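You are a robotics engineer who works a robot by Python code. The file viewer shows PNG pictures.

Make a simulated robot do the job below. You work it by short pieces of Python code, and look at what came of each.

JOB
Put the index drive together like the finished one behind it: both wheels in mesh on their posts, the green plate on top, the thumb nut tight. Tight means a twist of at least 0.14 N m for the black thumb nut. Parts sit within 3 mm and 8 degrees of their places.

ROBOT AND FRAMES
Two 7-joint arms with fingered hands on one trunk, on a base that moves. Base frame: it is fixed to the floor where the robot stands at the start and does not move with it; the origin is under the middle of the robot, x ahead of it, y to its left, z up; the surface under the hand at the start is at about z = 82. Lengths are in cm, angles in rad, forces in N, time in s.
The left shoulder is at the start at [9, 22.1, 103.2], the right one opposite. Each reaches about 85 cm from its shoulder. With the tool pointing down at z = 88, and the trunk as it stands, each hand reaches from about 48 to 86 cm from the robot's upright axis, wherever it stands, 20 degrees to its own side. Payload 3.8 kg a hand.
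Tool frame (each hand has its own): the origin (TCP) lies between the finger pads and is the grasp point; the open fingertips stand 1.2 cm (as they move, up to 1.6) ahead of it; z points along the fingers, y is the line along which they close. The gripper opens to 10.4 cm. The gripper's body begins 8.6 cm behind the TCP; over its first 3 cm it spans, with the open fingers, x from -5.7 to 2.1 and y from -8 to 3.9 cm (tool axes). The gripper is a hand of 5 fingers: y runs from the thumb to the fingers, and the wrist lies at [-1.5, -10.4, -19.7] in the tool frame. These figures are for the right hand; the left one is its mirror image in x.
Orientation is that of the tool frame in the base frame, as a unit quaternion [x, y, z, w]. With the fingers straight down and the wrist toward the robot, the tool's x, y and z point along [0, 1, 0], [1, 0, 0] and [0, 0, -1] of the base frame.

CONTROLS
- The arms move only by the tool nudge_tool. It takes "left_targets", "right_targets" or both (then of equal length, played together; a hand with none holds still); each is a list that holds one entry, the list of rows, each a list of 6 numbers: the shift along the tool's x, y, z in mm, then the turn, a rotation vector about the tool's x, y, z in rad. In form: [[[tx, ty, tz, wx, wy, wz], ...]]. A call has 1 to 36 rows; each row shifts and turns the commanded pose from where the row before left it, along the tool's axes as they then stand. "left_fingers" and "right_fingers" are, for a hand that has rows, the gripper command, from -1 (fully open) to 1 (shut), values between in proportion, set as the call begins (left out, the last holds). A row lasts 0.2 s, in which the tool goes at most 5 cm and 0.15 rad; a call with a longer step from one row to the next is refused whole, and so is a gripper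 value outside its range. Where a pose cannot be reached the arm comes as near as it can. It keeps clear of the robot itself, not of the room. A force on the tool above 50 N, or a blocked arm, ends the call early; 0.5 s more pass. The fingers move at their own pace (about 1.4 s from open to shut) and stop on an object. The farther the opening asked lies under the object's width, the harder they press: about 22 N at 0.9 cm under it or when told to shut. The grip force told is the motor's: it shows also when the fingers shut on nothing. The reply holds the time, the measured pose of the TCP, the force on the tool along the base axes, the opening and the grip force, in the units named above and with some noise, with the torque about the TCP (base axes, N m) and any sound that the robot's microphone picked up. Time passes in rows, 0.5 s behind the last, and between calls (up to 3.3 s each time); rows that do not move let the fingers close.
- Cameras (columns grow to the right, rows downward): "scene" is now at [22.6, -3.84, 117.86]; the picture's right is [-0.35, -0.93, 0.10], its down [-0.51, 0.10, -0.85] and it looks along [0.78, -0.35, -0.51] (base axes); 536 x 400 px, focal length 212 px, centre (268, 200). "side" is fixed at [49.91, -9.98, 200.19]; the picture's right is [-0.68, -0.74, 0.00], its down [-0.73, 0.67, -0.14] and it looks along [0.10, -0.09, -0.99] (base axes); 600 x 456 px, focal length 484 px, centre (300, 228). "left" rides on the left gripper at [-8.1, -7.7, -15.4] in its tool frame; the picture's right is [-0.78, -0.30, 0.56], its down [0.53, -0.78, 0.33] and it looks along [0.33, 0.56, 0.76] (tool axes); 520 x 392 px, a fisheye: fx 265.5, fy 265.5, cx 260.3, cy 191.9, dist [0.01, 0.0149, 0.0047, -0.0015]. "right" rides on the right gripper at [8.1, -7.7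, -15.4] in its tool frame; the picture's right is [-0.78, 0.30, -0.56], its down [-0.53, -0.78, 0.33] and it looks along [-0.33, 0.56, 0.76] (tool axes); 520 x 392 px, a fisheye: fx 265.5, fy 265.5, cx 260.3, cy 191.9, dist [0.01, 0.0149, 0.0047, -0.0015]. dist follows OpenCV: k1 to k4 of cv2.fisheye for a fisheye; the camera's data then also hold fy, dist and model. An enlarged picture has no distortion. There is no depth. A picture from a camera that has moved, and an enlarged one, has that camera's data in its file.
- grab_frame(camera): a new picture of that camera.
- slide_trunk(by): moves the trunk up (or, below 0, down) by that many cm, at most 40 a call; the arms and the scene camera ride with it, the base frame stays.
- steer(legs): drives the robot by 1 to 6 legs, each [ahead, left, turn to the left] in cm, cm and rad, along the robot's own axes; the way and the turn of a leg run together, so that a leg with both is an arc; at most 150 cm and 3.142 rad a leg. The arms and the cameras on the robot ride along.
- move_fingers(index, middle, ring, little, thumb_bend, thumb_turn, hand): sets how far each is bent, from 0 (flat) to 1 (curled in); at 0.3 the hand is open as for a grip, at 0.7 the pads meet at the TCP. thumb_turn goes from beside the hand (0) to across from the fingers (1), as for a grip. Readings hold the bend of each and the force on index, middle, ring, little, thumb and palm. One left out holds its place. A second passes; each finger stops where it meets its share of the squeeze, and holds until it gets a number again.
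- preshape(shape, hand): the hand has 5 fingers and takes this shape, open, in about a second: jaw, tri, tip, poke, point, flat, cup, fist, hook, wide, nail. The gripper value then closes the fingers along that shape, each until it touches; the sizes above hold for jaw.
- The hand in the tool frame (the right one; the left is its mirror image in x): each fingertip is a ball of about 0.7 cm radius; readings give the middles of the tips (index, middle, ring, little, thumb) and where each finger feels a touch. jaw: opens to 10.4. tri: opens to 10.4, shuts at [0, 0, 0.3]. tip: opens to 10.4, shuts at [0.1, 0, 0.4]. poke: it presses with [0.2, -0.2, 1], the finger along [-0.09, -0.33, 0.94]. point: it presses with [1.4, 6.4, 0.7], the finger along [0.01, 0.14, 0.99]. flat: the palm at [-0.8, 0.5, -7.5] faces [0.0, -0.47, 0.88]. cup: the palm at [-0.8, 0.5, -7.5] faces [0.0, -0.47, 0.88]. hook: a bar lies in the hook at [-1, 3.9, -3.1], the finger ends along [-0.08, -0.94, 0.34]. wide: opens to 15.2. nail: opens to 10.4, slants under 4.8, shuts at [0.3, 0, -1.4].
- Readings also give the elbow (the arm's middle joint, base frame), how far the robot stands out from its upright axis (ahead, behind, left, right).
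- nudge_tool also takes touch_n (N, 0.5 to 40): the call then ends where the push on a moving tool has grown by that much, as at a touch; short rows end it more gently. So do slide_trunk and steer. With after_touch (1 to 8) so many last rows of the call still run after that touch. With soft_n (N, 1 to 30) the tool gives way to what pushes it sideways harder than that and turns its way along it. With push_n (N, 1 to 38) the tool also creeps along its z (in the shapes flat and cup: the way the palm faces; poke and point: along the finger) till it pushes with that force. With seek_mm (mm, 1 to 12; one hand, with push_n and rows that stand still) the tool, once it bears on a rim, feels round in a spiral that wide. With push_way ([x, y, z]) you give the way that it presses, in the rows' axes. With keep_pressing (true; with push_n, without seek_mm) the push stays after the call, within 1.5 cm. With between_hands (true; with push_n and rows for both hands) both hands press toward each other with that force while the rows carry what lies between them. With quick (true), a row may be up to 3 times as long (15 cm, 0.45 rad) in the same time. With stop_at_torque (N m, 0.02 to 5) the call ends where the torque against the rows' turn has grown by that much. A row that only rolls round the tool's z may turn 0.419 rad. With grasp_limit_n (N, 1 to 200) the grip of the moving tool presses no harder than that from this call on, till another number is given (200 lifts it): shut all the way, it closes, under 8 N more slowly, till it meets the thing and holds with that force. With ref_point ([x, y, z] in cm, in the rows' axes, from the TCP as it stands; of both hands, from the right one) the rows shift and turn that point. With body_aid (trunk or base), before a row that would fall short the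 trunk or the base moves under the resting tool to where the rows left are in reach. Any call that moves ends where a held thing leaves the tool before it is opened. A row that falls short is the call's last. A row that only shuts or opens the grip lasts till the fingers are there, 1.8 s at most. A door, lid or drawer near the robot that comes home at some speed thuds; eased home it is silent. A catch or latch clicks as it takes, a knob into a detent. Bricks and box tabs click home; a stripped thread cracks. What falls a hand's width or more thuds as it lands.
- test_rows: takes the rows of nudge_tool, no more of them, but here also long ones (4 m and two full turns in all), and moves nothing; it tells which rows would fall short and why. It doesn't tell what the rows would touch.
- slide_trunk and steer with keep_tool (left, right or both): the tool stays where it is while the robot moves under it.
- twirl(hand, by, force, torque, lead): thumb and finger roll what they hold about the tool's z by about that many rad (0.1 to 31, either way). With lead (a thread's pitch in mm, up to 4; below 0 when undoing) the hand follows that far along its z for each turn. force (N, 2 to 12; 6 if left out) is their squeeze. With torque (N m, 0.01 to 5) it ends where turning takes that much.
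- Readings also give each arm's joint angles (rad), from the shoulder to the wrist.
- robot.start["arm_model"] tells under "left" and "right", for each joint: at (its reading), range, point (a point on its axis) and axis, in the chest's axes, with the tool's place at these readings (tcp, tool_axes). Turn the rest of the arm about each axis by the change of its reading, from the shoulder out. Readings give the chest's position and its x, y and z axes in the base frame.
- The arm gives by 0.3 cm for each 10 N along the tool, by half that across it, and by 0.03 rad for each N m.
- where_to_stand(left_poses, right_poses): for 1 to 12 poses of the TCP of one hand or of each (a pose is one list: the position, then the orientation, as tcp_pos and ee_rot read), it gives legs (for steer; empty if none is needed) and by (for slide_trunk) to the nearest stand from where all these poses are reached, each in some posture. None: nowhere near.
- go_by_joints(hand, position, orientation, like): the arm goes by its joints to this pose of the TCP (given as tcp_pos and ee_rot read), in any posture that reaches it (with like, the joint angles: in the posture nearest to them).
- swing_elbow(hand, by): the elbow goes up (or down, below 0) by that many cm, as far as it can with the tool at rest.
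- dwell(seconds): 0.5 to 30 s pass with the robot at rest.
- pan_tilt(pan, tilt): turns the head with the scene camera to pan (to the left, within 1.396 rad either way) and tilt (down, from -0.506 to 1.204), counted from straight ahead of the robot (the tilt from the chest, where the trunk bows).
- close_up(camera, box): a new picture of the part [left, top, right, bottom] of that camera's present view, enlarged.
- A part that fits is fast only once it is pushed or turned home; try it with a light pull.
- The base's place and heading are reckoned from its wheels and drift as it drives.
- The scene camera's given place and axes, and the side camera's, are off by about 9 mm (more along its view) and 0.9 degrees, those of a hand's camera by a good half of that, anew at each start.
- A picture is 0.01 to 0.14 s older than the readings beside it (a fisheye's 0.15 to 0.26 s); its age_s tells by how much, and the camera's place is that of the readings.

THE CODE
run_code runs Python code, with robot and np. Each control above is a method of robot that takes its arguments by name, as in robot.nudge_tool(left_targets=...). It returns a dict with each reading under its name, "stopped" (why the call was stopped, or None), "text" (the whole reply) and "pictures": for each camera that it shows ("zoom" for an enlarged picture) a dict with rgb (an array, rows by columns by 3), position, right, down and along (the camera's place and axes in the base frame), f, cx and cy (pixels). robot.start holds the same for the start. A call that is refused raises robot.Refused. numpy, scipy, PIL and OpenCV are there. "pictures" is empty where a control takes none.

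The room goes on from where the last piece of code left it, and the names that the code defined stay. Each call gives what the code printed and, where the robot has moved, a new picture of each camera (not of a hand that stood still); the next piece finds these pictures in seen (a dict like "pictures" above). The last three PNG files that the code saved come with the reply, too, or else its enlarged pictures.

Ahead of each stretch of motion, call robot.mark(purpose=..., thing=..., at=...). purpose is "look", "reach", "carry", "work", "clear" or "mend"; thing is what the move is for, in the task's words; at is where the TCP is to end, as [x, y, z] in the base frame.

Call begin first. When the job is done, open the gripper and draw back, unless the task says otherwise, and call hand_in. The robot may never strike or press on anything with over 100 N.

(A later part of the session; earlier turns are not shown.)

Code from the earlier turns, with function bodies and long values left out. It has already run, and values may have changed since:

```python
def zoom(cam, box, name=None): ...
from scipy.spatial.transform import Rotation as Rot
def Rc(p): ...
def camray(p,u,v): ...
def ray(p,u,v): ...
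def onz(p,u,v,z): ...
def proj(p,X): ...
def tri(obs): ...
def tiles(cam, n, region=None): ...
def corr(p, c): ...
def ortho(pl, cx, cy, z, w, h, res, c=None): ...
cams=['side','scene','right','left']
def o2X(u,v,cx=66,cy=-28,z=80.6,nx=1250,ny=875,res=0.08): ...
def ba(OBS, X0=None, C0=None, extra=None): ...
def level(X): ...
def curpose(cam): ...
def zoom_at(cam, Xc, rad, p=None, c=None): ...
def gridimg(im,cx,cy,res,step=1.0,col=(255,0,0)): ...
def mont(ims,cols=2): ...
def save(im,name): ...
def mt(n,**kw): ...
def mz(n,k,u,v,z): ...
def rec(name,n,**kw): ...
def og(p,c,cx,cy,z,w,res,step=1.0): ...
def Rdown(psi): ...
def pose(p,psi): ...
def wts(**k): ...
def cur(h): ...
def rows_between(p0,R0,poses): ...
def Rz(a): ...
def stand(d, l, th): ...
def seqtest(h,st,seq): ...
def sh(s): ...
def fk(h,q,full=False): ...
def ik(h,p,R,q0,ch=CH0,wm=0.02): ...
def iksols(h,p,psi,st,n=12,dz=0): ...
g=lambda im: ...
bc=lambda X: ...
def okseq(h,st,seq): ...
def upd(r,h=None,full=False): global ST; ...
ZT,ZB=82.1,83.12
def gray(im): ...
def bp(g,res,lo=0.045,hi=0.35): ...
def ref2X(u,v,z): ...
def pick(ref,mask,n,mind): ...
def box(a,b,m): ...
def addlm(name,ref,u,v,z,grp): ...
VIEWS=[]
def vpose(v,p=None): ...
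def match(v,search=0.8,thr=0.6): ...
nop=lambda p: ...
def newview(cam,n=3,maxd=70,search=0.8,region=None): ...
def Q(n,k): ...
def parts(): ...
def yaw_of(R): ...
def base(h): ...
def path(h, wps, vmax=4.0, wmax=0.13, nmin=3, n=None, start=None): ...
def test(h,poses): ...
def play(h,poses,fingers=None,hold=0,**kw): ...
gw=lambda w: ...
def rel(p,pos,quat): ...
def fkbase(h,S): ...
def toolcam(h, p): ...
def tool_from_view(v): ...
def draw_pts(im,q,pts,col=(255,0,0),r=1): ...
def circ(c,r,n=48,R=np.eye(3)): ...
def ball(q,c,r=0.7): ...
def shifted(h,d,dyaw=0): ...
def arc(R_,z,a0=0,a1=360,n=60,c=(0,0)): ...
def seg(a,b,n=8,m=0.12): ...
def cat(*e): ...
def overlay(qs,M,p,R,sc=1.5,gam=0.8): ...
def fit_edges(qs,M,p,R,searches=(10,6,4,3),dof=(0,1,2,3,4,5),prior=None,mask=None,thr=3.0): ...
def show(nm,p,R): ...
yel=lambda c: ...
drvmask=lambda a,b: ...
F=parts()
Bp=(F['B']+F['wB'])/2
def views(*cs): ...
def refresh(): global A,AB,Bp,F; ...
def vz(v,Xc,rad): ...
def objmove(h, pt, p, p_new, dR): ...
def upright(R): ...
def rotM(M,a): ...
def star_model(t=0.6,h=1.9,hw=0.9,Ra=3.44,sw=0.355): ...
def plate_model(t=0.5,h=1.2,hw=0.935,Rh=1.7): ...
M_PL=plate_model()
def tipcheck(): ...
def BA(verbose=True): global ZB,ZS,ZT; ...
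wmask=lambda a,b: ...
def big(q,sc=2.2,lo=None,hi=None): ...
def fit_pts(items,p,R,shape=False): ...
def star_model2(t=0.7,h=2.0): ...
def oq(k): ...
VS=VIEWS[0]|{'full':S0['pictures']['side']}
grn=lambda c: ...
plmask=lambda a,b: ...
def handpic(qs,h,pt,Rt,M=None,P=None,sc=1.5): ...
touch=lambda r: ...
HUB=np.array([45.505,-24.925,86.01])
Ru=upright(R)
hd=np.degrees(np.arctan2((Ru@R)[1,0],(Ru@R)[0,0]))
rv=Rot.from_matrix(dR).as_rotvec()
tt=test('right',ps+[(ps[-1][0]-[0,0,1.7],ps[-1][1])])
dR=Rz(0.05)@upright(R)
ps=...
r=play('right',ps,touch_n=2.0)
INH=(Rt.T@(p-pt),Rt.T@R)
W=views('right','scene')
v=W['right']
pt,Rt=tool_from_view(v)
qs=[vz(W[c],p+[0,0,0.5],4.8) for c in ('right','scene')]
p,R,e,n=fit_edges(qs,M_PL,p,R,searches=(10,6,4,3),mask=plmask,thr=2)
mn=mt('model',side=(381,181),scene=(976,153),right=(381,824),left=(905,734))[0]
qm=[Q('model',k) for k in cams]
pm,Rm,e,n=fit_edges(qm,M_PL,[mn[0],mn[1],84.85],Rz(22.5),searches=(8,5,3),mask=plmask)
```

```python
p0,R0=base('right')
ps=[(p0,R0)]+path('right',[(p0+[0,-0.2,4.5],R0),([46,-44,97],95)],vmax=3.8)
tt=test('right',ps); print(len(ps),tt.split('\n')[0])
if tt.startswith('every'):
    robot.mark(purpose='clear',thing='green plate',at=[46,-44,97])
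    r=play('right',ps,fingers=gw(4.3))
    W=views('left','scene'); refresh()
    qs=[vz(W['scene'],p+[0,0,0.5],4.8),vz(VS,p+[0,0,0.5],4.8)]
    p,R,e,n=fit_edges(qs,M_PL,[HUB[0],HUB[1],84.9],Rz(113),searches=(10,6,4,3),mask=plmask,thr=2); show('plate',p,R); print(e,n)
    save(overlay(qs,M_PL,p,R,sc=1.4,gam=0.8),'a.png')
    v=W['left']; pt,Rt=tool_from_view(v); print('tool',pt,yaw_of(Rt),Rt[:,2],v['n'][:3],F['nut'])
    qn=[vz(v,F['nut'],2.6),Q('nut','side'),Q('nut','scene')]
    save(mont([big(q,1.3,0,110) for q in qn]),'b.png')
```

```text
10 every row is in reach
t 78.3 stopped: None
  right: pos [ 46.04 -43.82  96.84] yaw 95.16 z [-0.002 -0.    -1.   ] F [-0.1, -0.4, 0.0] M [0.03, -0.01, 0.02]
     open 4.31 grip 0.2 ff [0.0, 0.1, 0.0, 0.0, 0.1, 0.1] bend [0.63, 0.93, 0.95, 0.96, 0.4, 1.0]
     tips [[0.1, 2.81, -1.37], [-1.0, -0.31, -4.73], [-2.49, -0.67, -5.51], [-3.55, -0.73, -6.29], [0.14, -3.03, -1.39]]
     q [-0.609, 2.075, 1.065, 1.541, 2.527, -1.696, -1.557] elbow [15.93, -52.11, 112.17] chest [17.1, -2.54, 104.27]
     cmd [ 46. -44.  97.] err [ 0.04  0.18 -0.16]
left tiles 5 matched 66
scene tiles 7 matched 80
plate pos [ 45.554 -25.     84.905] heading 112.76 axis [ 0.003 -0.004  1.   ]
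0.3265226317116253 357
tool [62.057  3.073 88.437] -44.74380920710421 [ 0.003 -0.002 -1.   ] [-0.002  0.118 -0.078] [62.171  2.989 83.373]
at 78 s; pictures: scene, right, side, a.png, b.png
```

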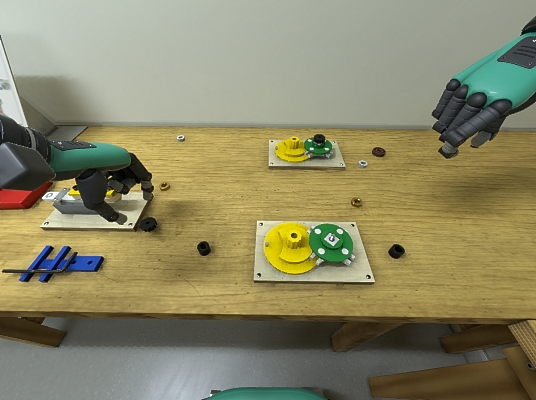

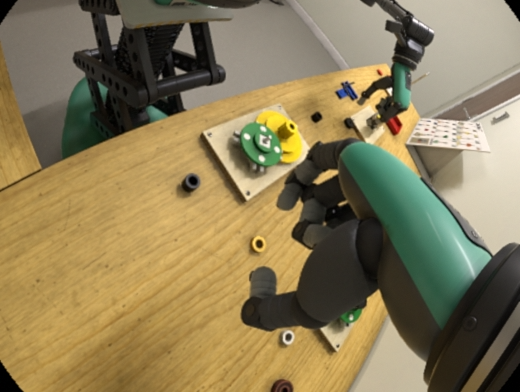

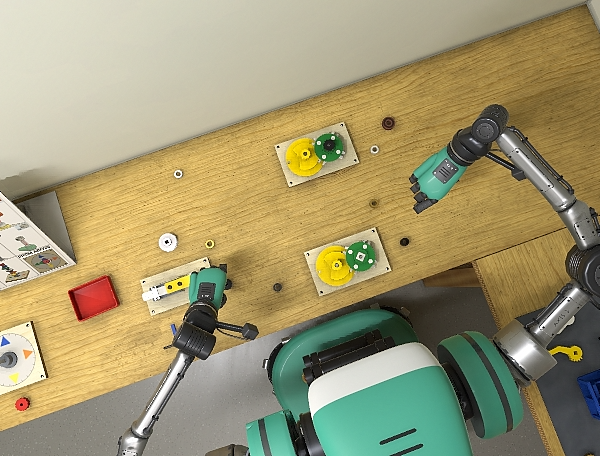

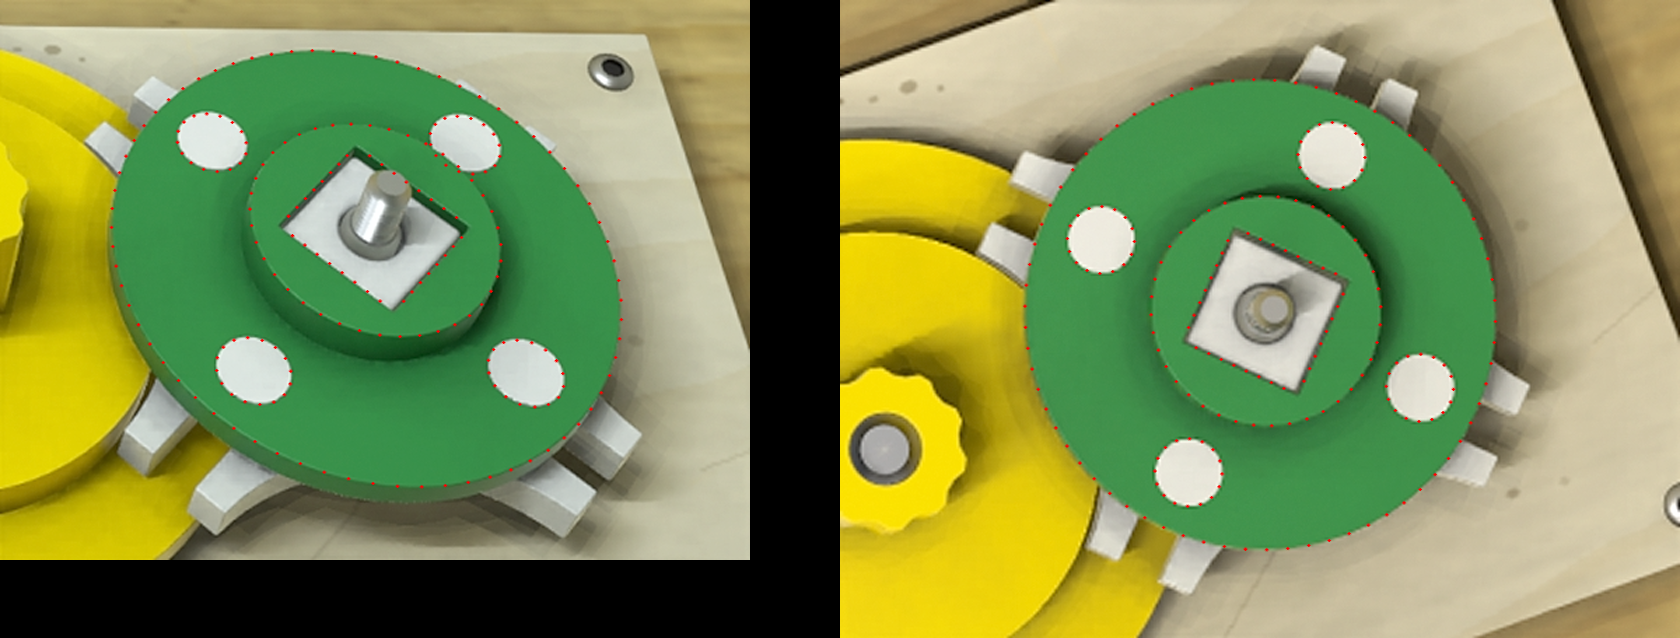

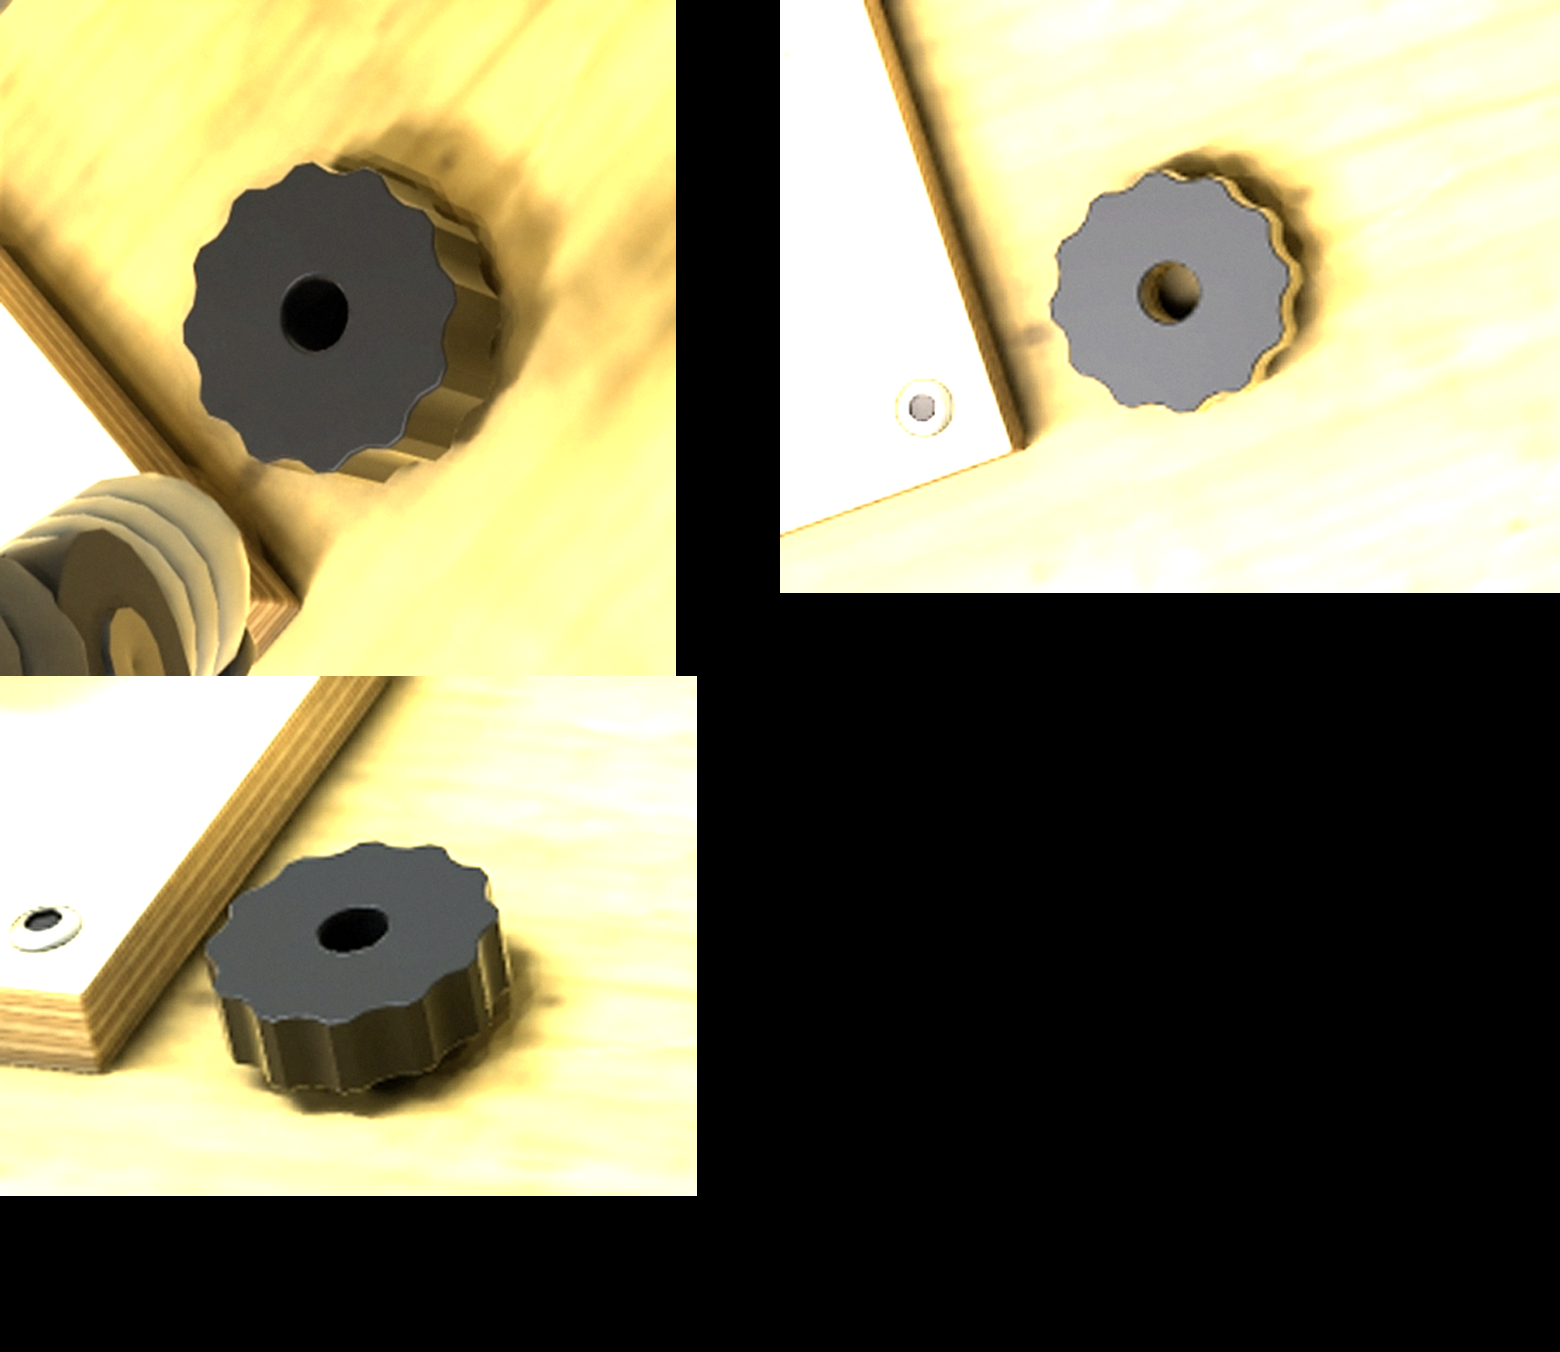

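```python
def nut_model(h=1.4,z2=None):
    a=np.linspace(0,2*np.pi,96,endpoint=False); rr=1.335+0.06*np.cos(12*a); P=np.c_[rr*np.cos(a),rr*np.sin(a),h+0*a]; t=np.roll(P,-1,0)-np.roll(P,1,0); t/=np.linalg.norm(t,axis=1)[:,None]
    return cat((P,t),arc(0.35,h,n=30))
M_NUT=nut_model()
best=None
for a in range(0,30,5):
    o=fit_edges(qn,M_NUT,[*F['nut'][:2],ZT],Rz(a),dof=(0,1,2,5),searches=(8,5,3),thr=1.5)
    if best is None or o[2]<best[2]: best=o
p,R,e,n=best; show('nut',p,R); print(e,n); NUTP=(p,R)
save(overlay(qn,M_NUT,p,R,sc=1.3,gam=0.6),'a.png')
robot.mark(purpose='reach',thing='black thumb nut',at=[float(p[0]),float(p[1]),float(ZT+1.35)])
tgt=np.array([p[0],p[1],ZT+1.37])+0.03*Rt[:,0]+0.08*Rt[:,1]
ps=[shifted('left',(tgt-pt)*[1,1,f_]) for f_ in (0.15,0.4,0.65,0.83,0.94,1)]
r=play('left',ps); touch(r)
```

```text
nut pos [62.182  2.979 81.949] heading 26.25 axis [0. 0. 1.]
0.48959078687933355 296
t 79.9 stopped: None
  left: pos [62.31  3.04 83.24] yaw -44.82 z [ 0.002  0.001 -1.   ] F [0.3, 0.7, -0.4] M [-0.03, 0.03, 0.02]
     open 3.95 grip 0.0 ff [1.1, 0.1, 0.0, 0.0, 0.0, 0.1] bend [0.55, 0.93, 0.95, 0.96, 0.54, 1.0]
     tips [[-0.04, 2.53, 0.4], [0.81, -0.4, -4.73], [2.45, -0.71, -5.49], [3.61, -0.79, -6.15], [-0.03, -2.71, 0.28]]
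     q [1.51, 1.536, -1.223, 2.426, 1.218, -1.018, 0.588] elbow [43.67, 41.87, 102.58] chest [17.1, -2.54, 104.27]
     cmd [62.343  2.881 83.397] err [-0.033  0.159 -0.157]
['left_touch: [[-0.29, 2.78, 1.14], -, -, -, -]']
at 80 s; pictures: scene, left, side, a.png
```

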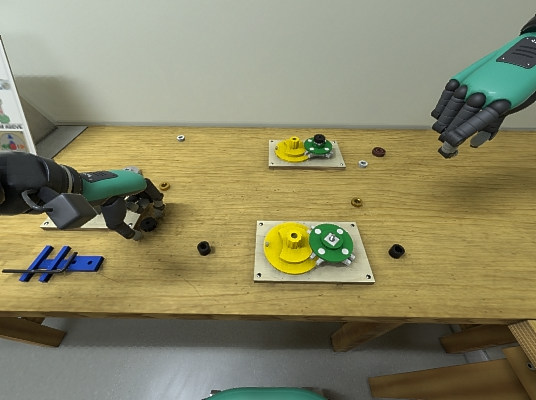

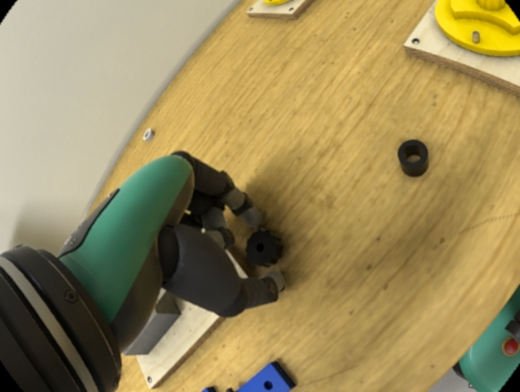

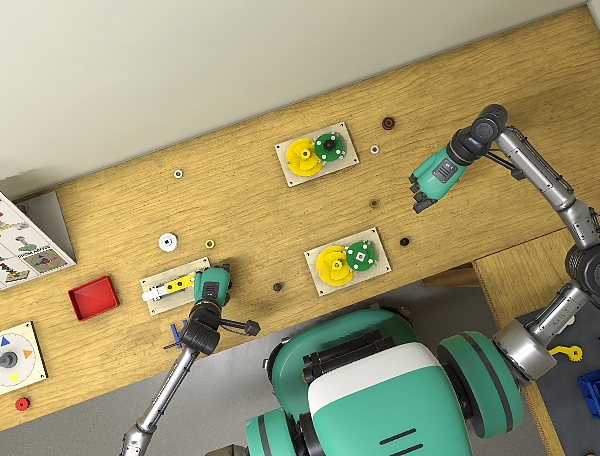

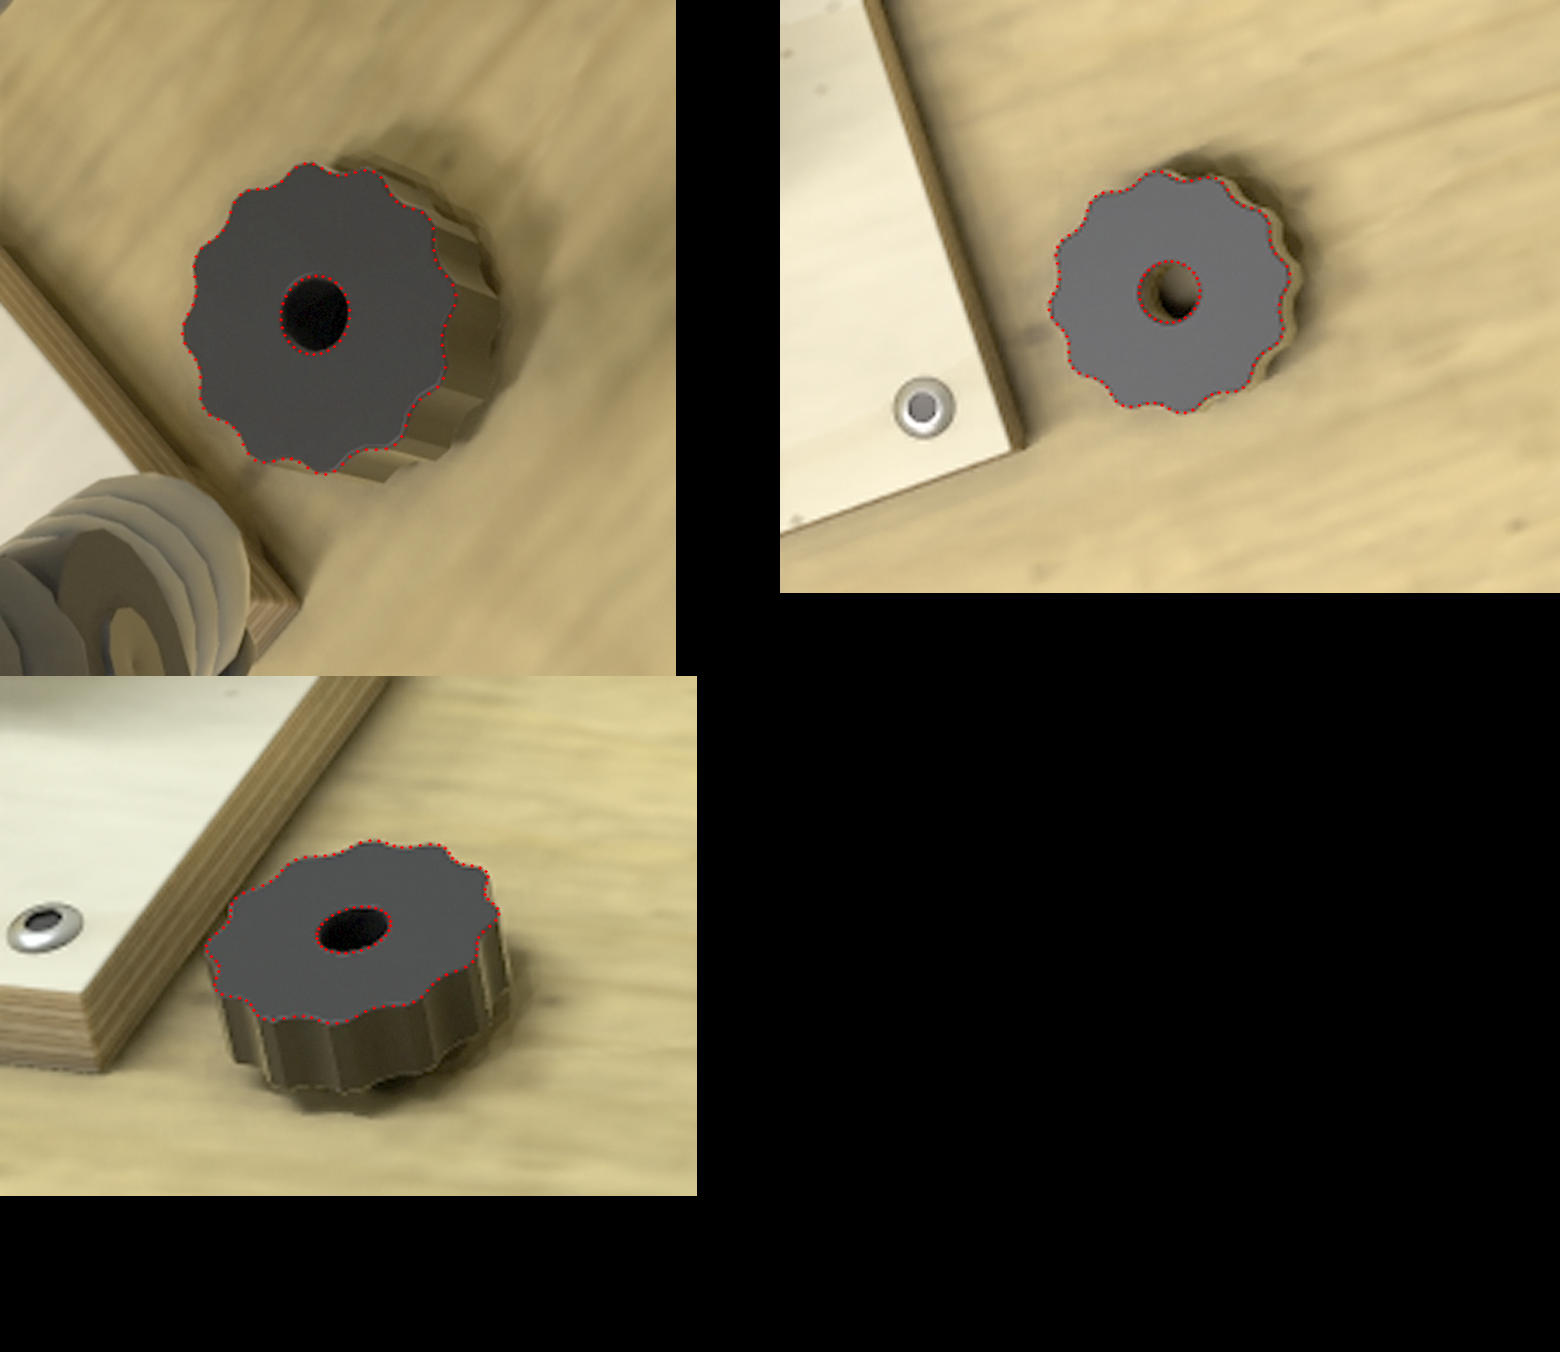

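```python
v=newview('left',n=2.4,maxd=55,search=0.6); BA(False); pt,Rt=tool_from_view(v); print('tool',pt,v['n'][:3])
q=vz(v,F['nut'],2.6); p,R,e,n=fit_edges([q],M_NUT,*NUTP,dof=(0,1,5),searches=(8,5,3),thr=1.5); show('nut',p,R); rel_=Rt.T@(p-pt); print(rel_)
VIEWS.remove(v) if False else None
d=Rt@np.array([np.clip(rel_[0]+0.035,-.3,.3),0,0])+[0,0,0.1]; print(d)
r=play('left',[shifted('left',d)],fingers=1.0,hold=3,grasp_limit_n=6); touch(r)
```

```text
left tiles 4 matched 43
tool [62.244  2.934 83.372] [-0.116 -0.085 -0.111]
nut pos [62.174  2.983 81.949] heading 26.72 axis [0. 0. 1.]
[-0.017 -0.089  1.422]
[0.013 0.013 0.1  ]
t 81.1 stopped: None
  left: pos [62.36  3.03 83.3 ] yaw -44.72 z [ 0.002  0.001 -1.   ] F [-0.3, -0.2, -0.3] M [0.0, 0.01, -0.04]
     open 2.56 grip 6.1 ff [4.5, 0.1, 0.0, 0.1, 4.5, 0.1] bend [0.63, 0.94, 0.96, 0.97, 0.59, 1.0]
     tips [[-0.05, 1.67, 0.22], [0.82, -0.36, -4.86], [2.47, -0.72, -5.72], [3.6, -0.82, -6.37], [-0.02, -2.04, 0.27]]
     q [1.511, 1.534, -1.222, 2.424, 1.222, -1.021, 0.588] elbow [43.67, 41.87, 102.58] chest [17.1, -2.54, 104.26]
     cmd [62.356  2.894 83.497] err [ 0.004  0.136 -0.197]
['left_touch: [[-0.01, 1.0, 0.3], -, -, -, [-0.04, -1.66, 0.3]]']
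at 81 s; pictures: scene, left, side, 745_zoom.png, 746_zoom.png, 747_zoom.png
```

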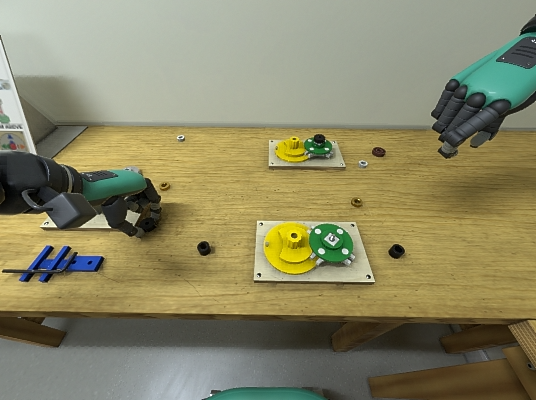

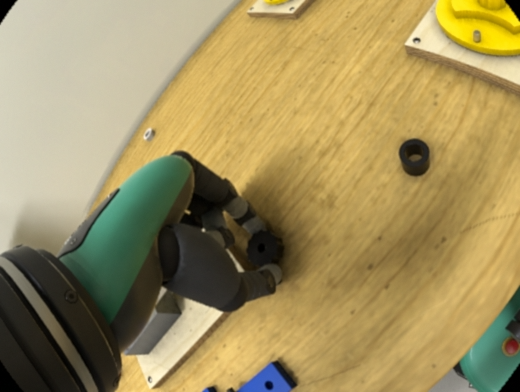

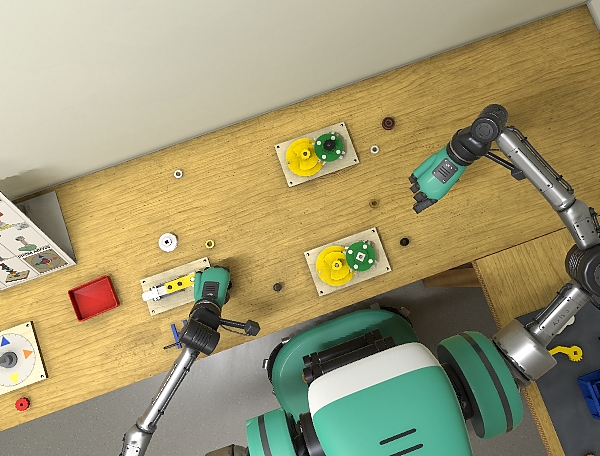

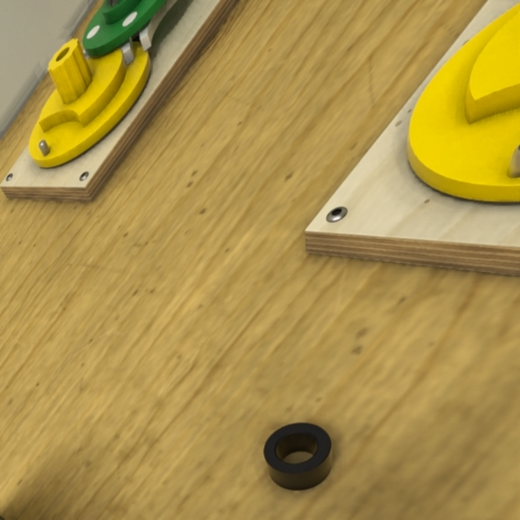

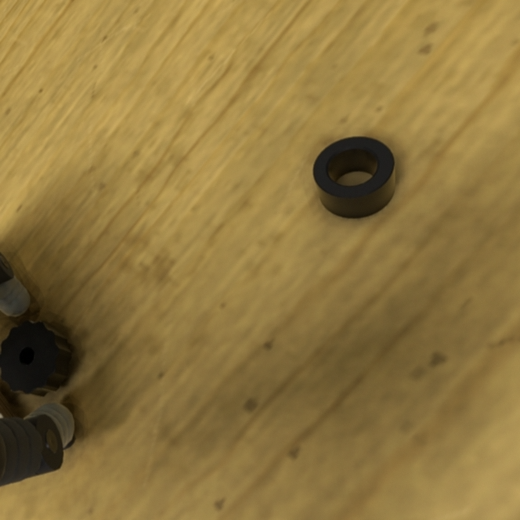

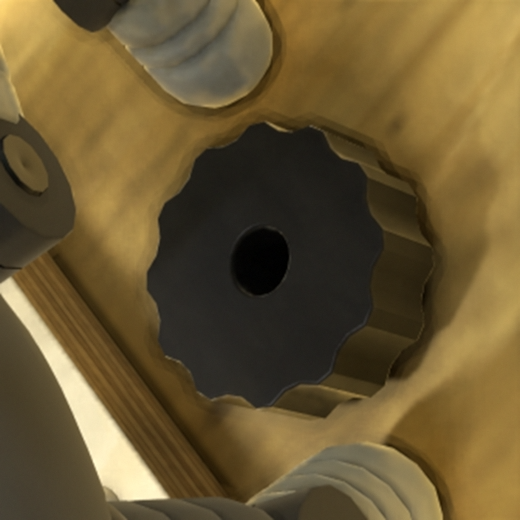

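```python
refresh(); PN2=-70
tg=np.array([Bp[0],Bp[1],88.1])-Rdown(PN2)@np.array([-0.03,-0.25,1.33])
p0,R0=base('left'); off=np.array([0.03,-0.1,0.15])
ps=[(p0+[0,0,0.5],R0),(p0+[0,0,1.6],R0)]
ps+=path('left',[(p0+[-1.8,-3,6.2],-47),([51.5,-15,91.5],-60),(tg+off+[0.7,1.2,0.9],PN2+1.5),(tg+off,PN2)],vmax=3.6,start=ps[-1])
tt=test('left',ps+[(tg-[0,0,2.3],Rdown(PN2)),(tg-[0,0,2.3],Rdown(PN2-50))]); print(len(ps),tt.split('\n')[0])
if tt.startswith('every'):
    robot.mark(purpose='carry',thing='black thumb nut',at=[float(tg[0]),float(tg[1]),88.4])
    r=play('left',ps,hold=2); touch(r)
    W=views('left','scene','right'); refresh(); v=W['left']; pt,Rt=tool_from_view(v); print('tool',pt,yaw_of(Rt),Rt[:,2],v['n'][:3],F['B'],F['wB'])
    p=pt+Rt@np.array([-0.03,-0.25,1.33])
    qn=[vz(W[c],p+[0,0,0.2],3.0) for c in ('left','scene','right')]
    save(mont([np.uint8(255*(q['rgb']/255)**0.55) for q in qn]),'a.png')
```

```text
14 every row is in reach
t 84.4 stopped: None
  left: pos [ 45.6  -25.26  89.3 ] yaw -70.19 z [ 0.002  0.    -1.   ] F [-0.1, 0.2, 0.0] M [0.04, 0.02, 0.0]
     open 2.45 grip 5.9 ff [5.1, 0.0, 0.0, 0.0, 5.1, 0.1] bend [0.62, 1.0, 1.0, 1.0, 0.59, 1.0]
     tips [[-0.06, 1.77, 0.39], [0.81, -0.21, -5.84], [2.51, -0.45, -6.5], [3.7, -0.59, -7.09], [-0.02, -2.04, 0.27]]
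     q [1.78, 0.382, -1.321, 2.136, 1.126, -1.389, 0.899] elbow [57.82, 13.72, 101.51] chest [17.0, -2.58, 104.41]
     cmd [ 45.701 -25.256  89.58 ] err [-0.101 -0.004 -0.28 ]
['left_touch: [[0.0, 1.18, 0.43], -, -, -, [-0.1, -1.48, 0.35]]']
left tiles 5 matched 59
scene tiles 7 matched 46
right tiles 3 matched 33
tool [ 45.639 -25.318  89.472] -69.92901325166144 [ 0.003 -0.003 -1.   ] [0.038 0.087 0.154] [ 45.557 -24.923  87.241] [ 45.563 -24.934  84.013]
at 84 s; pictures: scene, left, side, a.png
```

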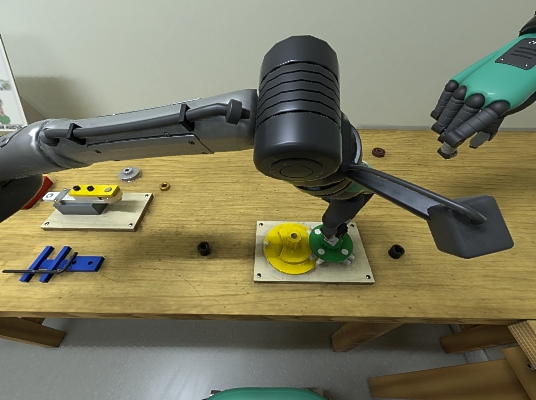

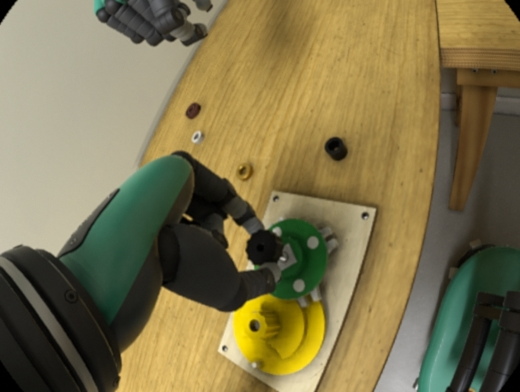

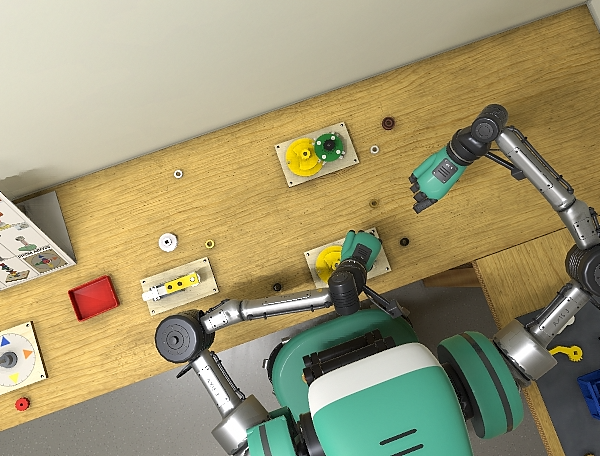

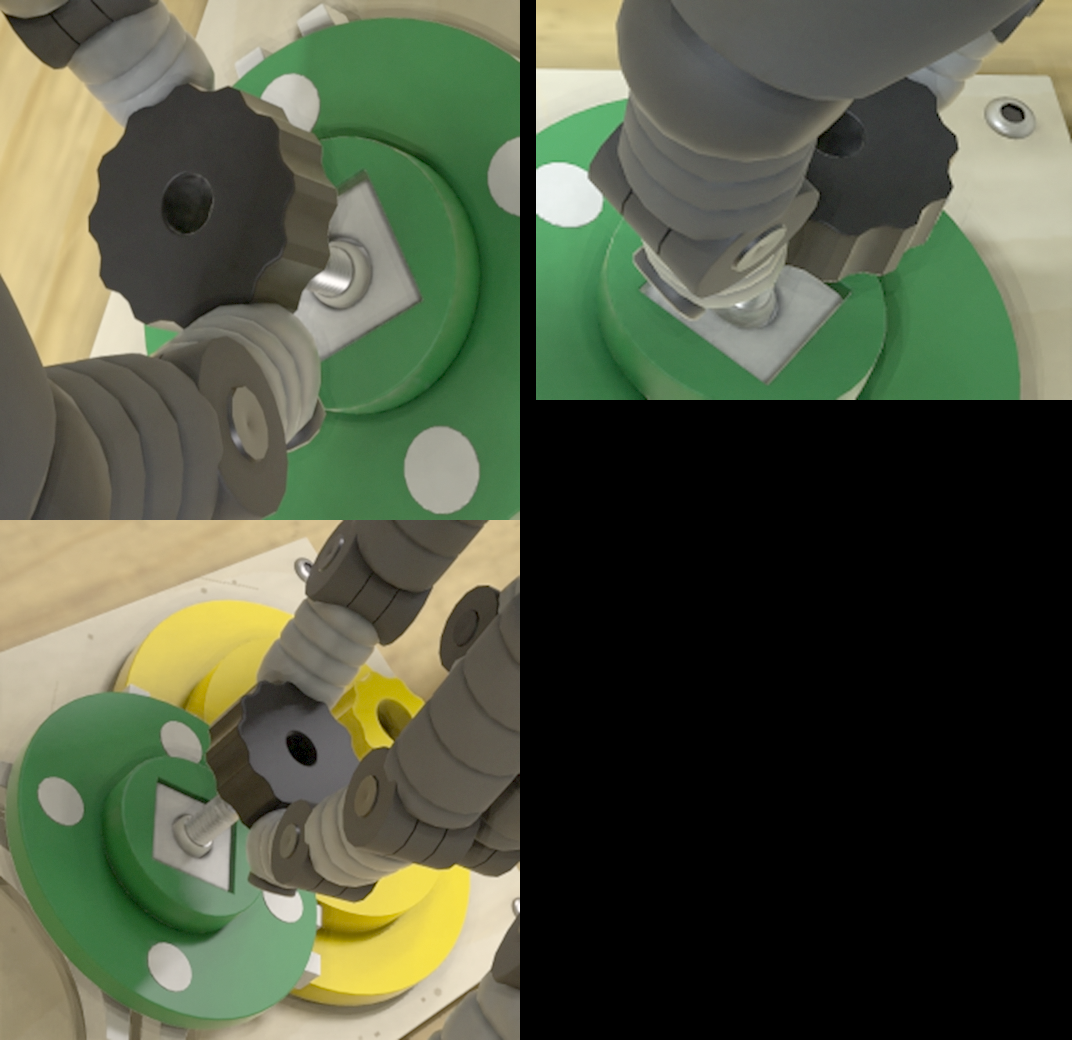

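```python
top,e=tri([(qn[0],187,203),(qn[1],840-536,134),(qn[2],301,228)]); print(top,e)
def bright(q,g=0.5): return dict(q,rgb=np.uint8(255*(q['rgb']/255)**g))
qb=[bright(q) for q in qn]
dark=lambda a,b:(np.minimum(a.mean(1),b.mean(1))<95)
def fitnut(qb,top):
    best=None
    for a in range(0,30,5):
        o=fit_edges(qb,M_NUT,top-[0,0,1.4],Rz(a),searches=(7,5,3,3),thr=1.5,mask=dark)
        sc_=o[2]/o[3]
        if best is None or sc_<best[0]: best=(sc_,o)
    return best[1]
p,R,e,n=fitnut(qb,top); show('nut',p,R); print(e,n,Rt.T@(p-pt),'top',p+1.4*R[:,2])
save(overlay(qb,M_NUT,p,R,sc=1.3,gam=1),'a.png')
print('shoulder',tri([(qn[0],339,268),(qn[2],197,832-520)]))
```

```text
[ 45.449 -25.227  89.556] [np.float64(0.043725304691227304), np.float64(0.05075101416790798), np.float64(0.01239192755441136)]
nut pos [ 45.518 -25.224  88.136] heading 2.79 axis [-0.017  0.011  1.   ]
0.3616351311102928 201 [-0.085 -0.135  1.335] top [ 45.494 -25.209  89.536]
shoulder (array([ 45.48 , -24.997,  86.189]), [np.float64(0.01613787657799509), np.float64(0.016137876577988756)])
at 84 s; pictures: a.png
```

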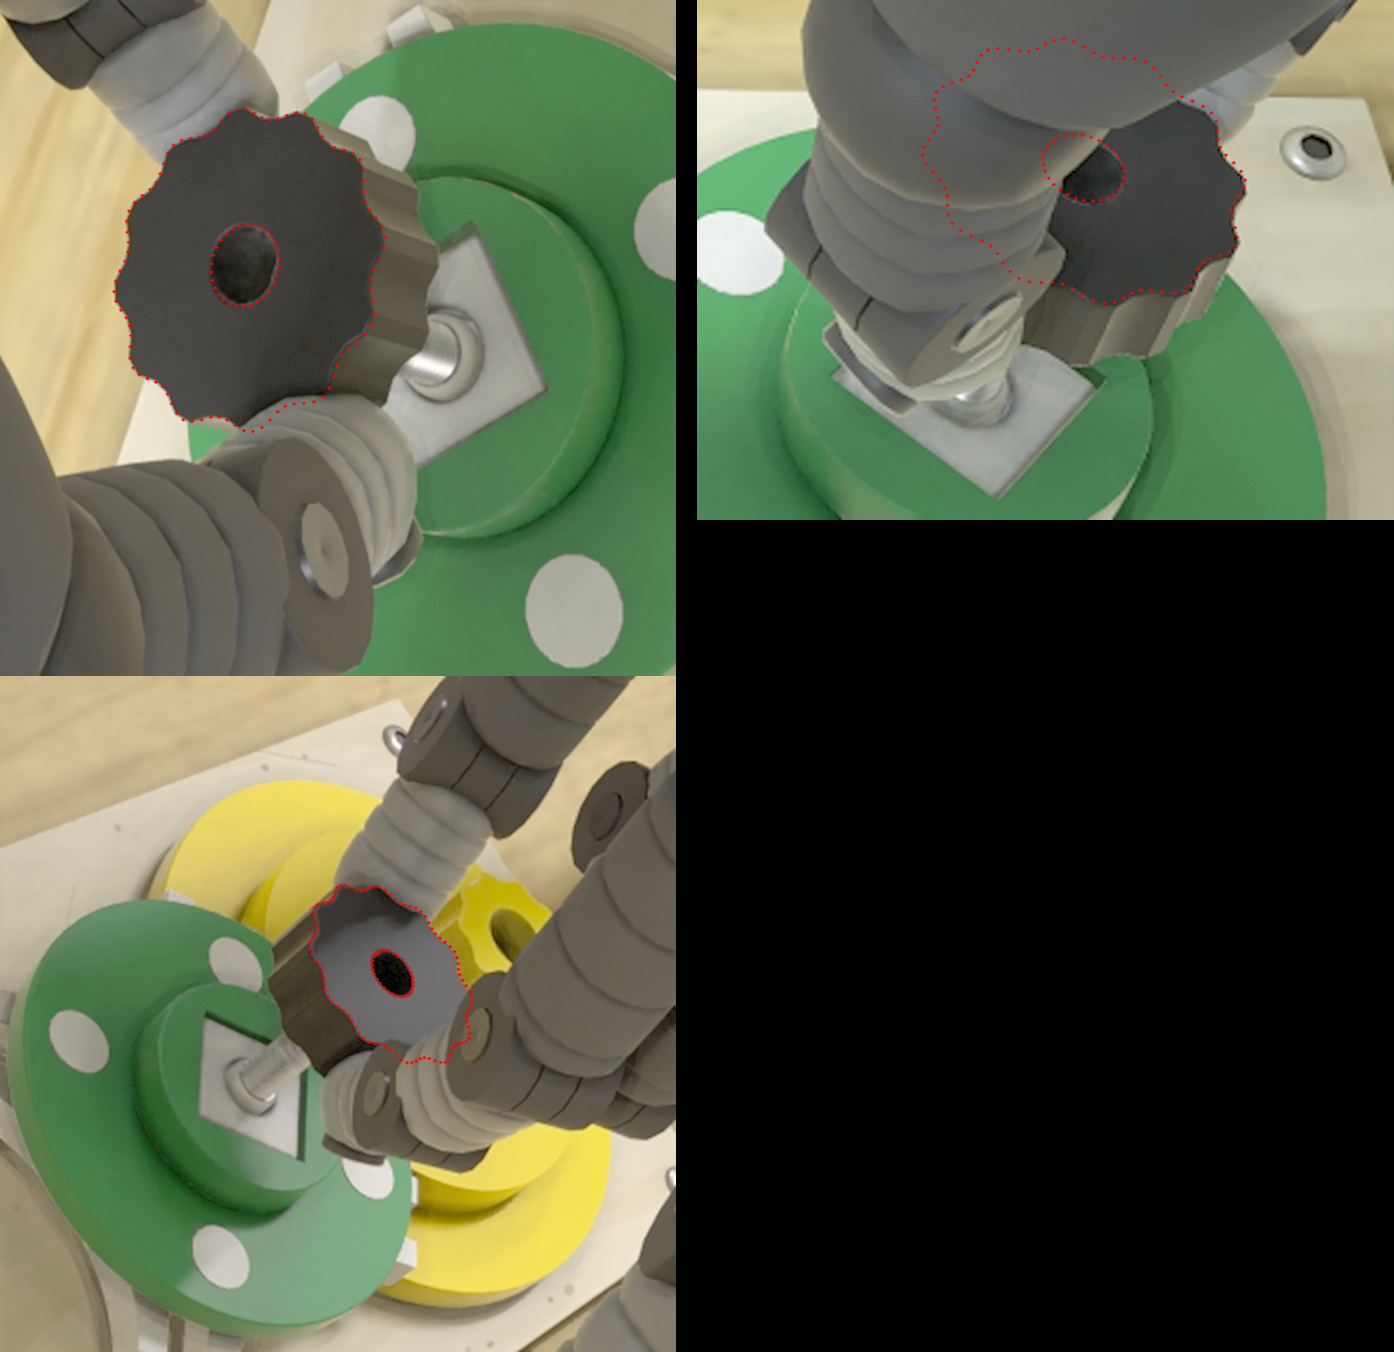

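```python
print(tri([(qs[0],391/1.4,184/1.4),(qs[1],(1272-840)/1.4,309/1.4)]))
M_ST=cat(arc(0.19,87.24-86.19,n=24))
for sub in (qs[:1],qs[1:],qs):
    o=fit_edges(sub,M_ST,[45.52,-24.96,86.19],np.eye(3),dof=(0,1),searches=(8,5,3),thr=1.5); print(o[0],o[2:])
M_SH=cat(arc(0.4,0,n=40))
ims=[]
for q in qs+[qn[0],qn[2]]:
    sc=4; c=proj(q,[45.52,-24.96,86.6])[0]; x0,y0=int(c[0]-60),int(c[1]-60)
    qq=dict(q,rgb=q['rgb'][y0:y0+120,x0:x0+120],cx=q['cx']-x0,cy=q['cy']-y0)
    ims.append(overlay([qq],cat(M_ST,M_SH),np.array([Bp[0],Bp[1],86.19]),np.eye(3),sc=4,gam=0.8))
save(mont(ims),'a.png'); print(Bp)
```

```text
(array([ 45.547, -24.939,  87.233]), [np.float64(0.007868442358815458), np.float64(0.00786844235882014)])
[ 45.554 -24.97   86.19 ] (np.float64(0.14603934127952134), 22)
[ 45.534 -24.964  86.19 ] (np.float64(0.17247048427326392), 24)
[ 45.542 -24.968  86.19 ] (np.float64(0.3162601485935651), 45)
[ 45.56  -24.929  85.627]
at 84 s; pictures: a.png
```

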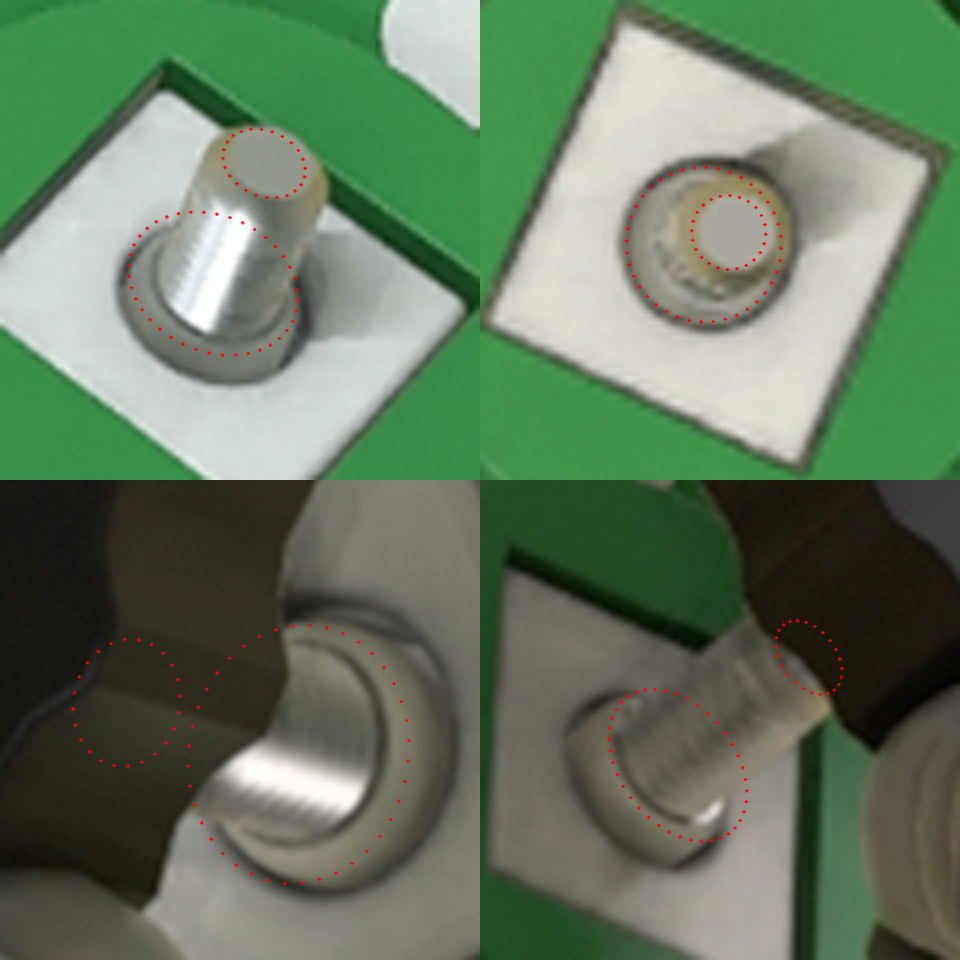

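```python
STUD=np.array([45.548,-24.945])
dR=Rot.from_rotvec(0.7*Rot.from_matrix(upright(R)).as_rotvec()).as_matrix()
ps=[objmove('left',pt,p,[*STUD,z],dR) for z in (87.85,87.65,87.5,87.38,87.26,87.14,87.02,86.9,86.78,86.66,86.54,86.42,86.3,86.18)]
r=play('left',ps,touch_n=2.0); touch(r)
def nutpose(top0):
    global W,pt,Rt,qn
    W=views('left','scene','right'); v=W['left']; pt,Rt=tool_from_view(v); print('tool',pt,yaw_of(Rt),Rt[:,2],v['n'][:3])
    qn=[bright(vz(W[c],np.array(top0)-[0,0,0.8],3.0)) for c in ('left','scene','right')]
    best=None
    for dz in (-0.3,-0.15,0,0.15,0.3):
        o=fitnut(qn,np.array(top0)+[0,0,dz])
        if best is None or o[2]/o[3]**2<best[2]/best[3]**2: best=o
    p,R,e,n=best; show('nut',p,R); print(e,n,'in hand',Rt.T@(p-pt),'top',p+1.4*R[:,2])
    save(overlay(qn,M_NUT,p,R,sc=1.3,gam=1),'a.png'); return p,R
p,R=nutpose([*STUD,r['left_tcp_pos'][2]+0.2])
```

```text
t 87.1 stopped: stopped in row 11 (left hand): the force on the tool changed by as much as was asked; the commanded pose now lies on the row's line, as far along as the tool got
  left: pos [ 45.76 -25.02  88.07] yaw -70.3 z [-0.007  0.005 -1.   ] F [-0.1, 0.6, 0.7] M [-0.01, 0.02, -0.02]
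     open 2.45 grip 5.9 ff [5.3, 0.0, 0.1, 0.0, 5.4, 0.0] bend [0.62, 1.0, 1.0, 1.0, 0.59, 1.0]
     tips [[-0.06, 1.77, 0.39], [0.81, -0.21, -5.84], [2.43, -0.36, -6.68], [3.65, -0.48, -7.09], [0.05, -1.99, 0.22]]
     q [1.752, 0.401, -1.339, 2.152, 1.1, -1.372, 0.897] elbow [58.34, 14.05, 100.9] chest [17.01, -2.61, 104.4]
['left_touch: [[0.0, 1.15, 0.43], -, -, -, [0.02, -1.42, 0.18]]']
left tiles 6 matched 45
scene tiles 7 matched 39
right tiles 3 matched 32
tool [ 45.656 -24.996  87.992] -70.37112823757754 [-0.008  0.004 -1.   ] [0.086 0.07  0.013]
nut pos [ 45.54  -24.956  86.596] heading 32.1 axis [-0.007  0.002  1.   ]
0.3867051052433549 235 in hand [-0.088 -0.068  1.397] top [ 45.531 -24.954  87.996]
at 87 s; pictures: scene, left, side, a.png
```

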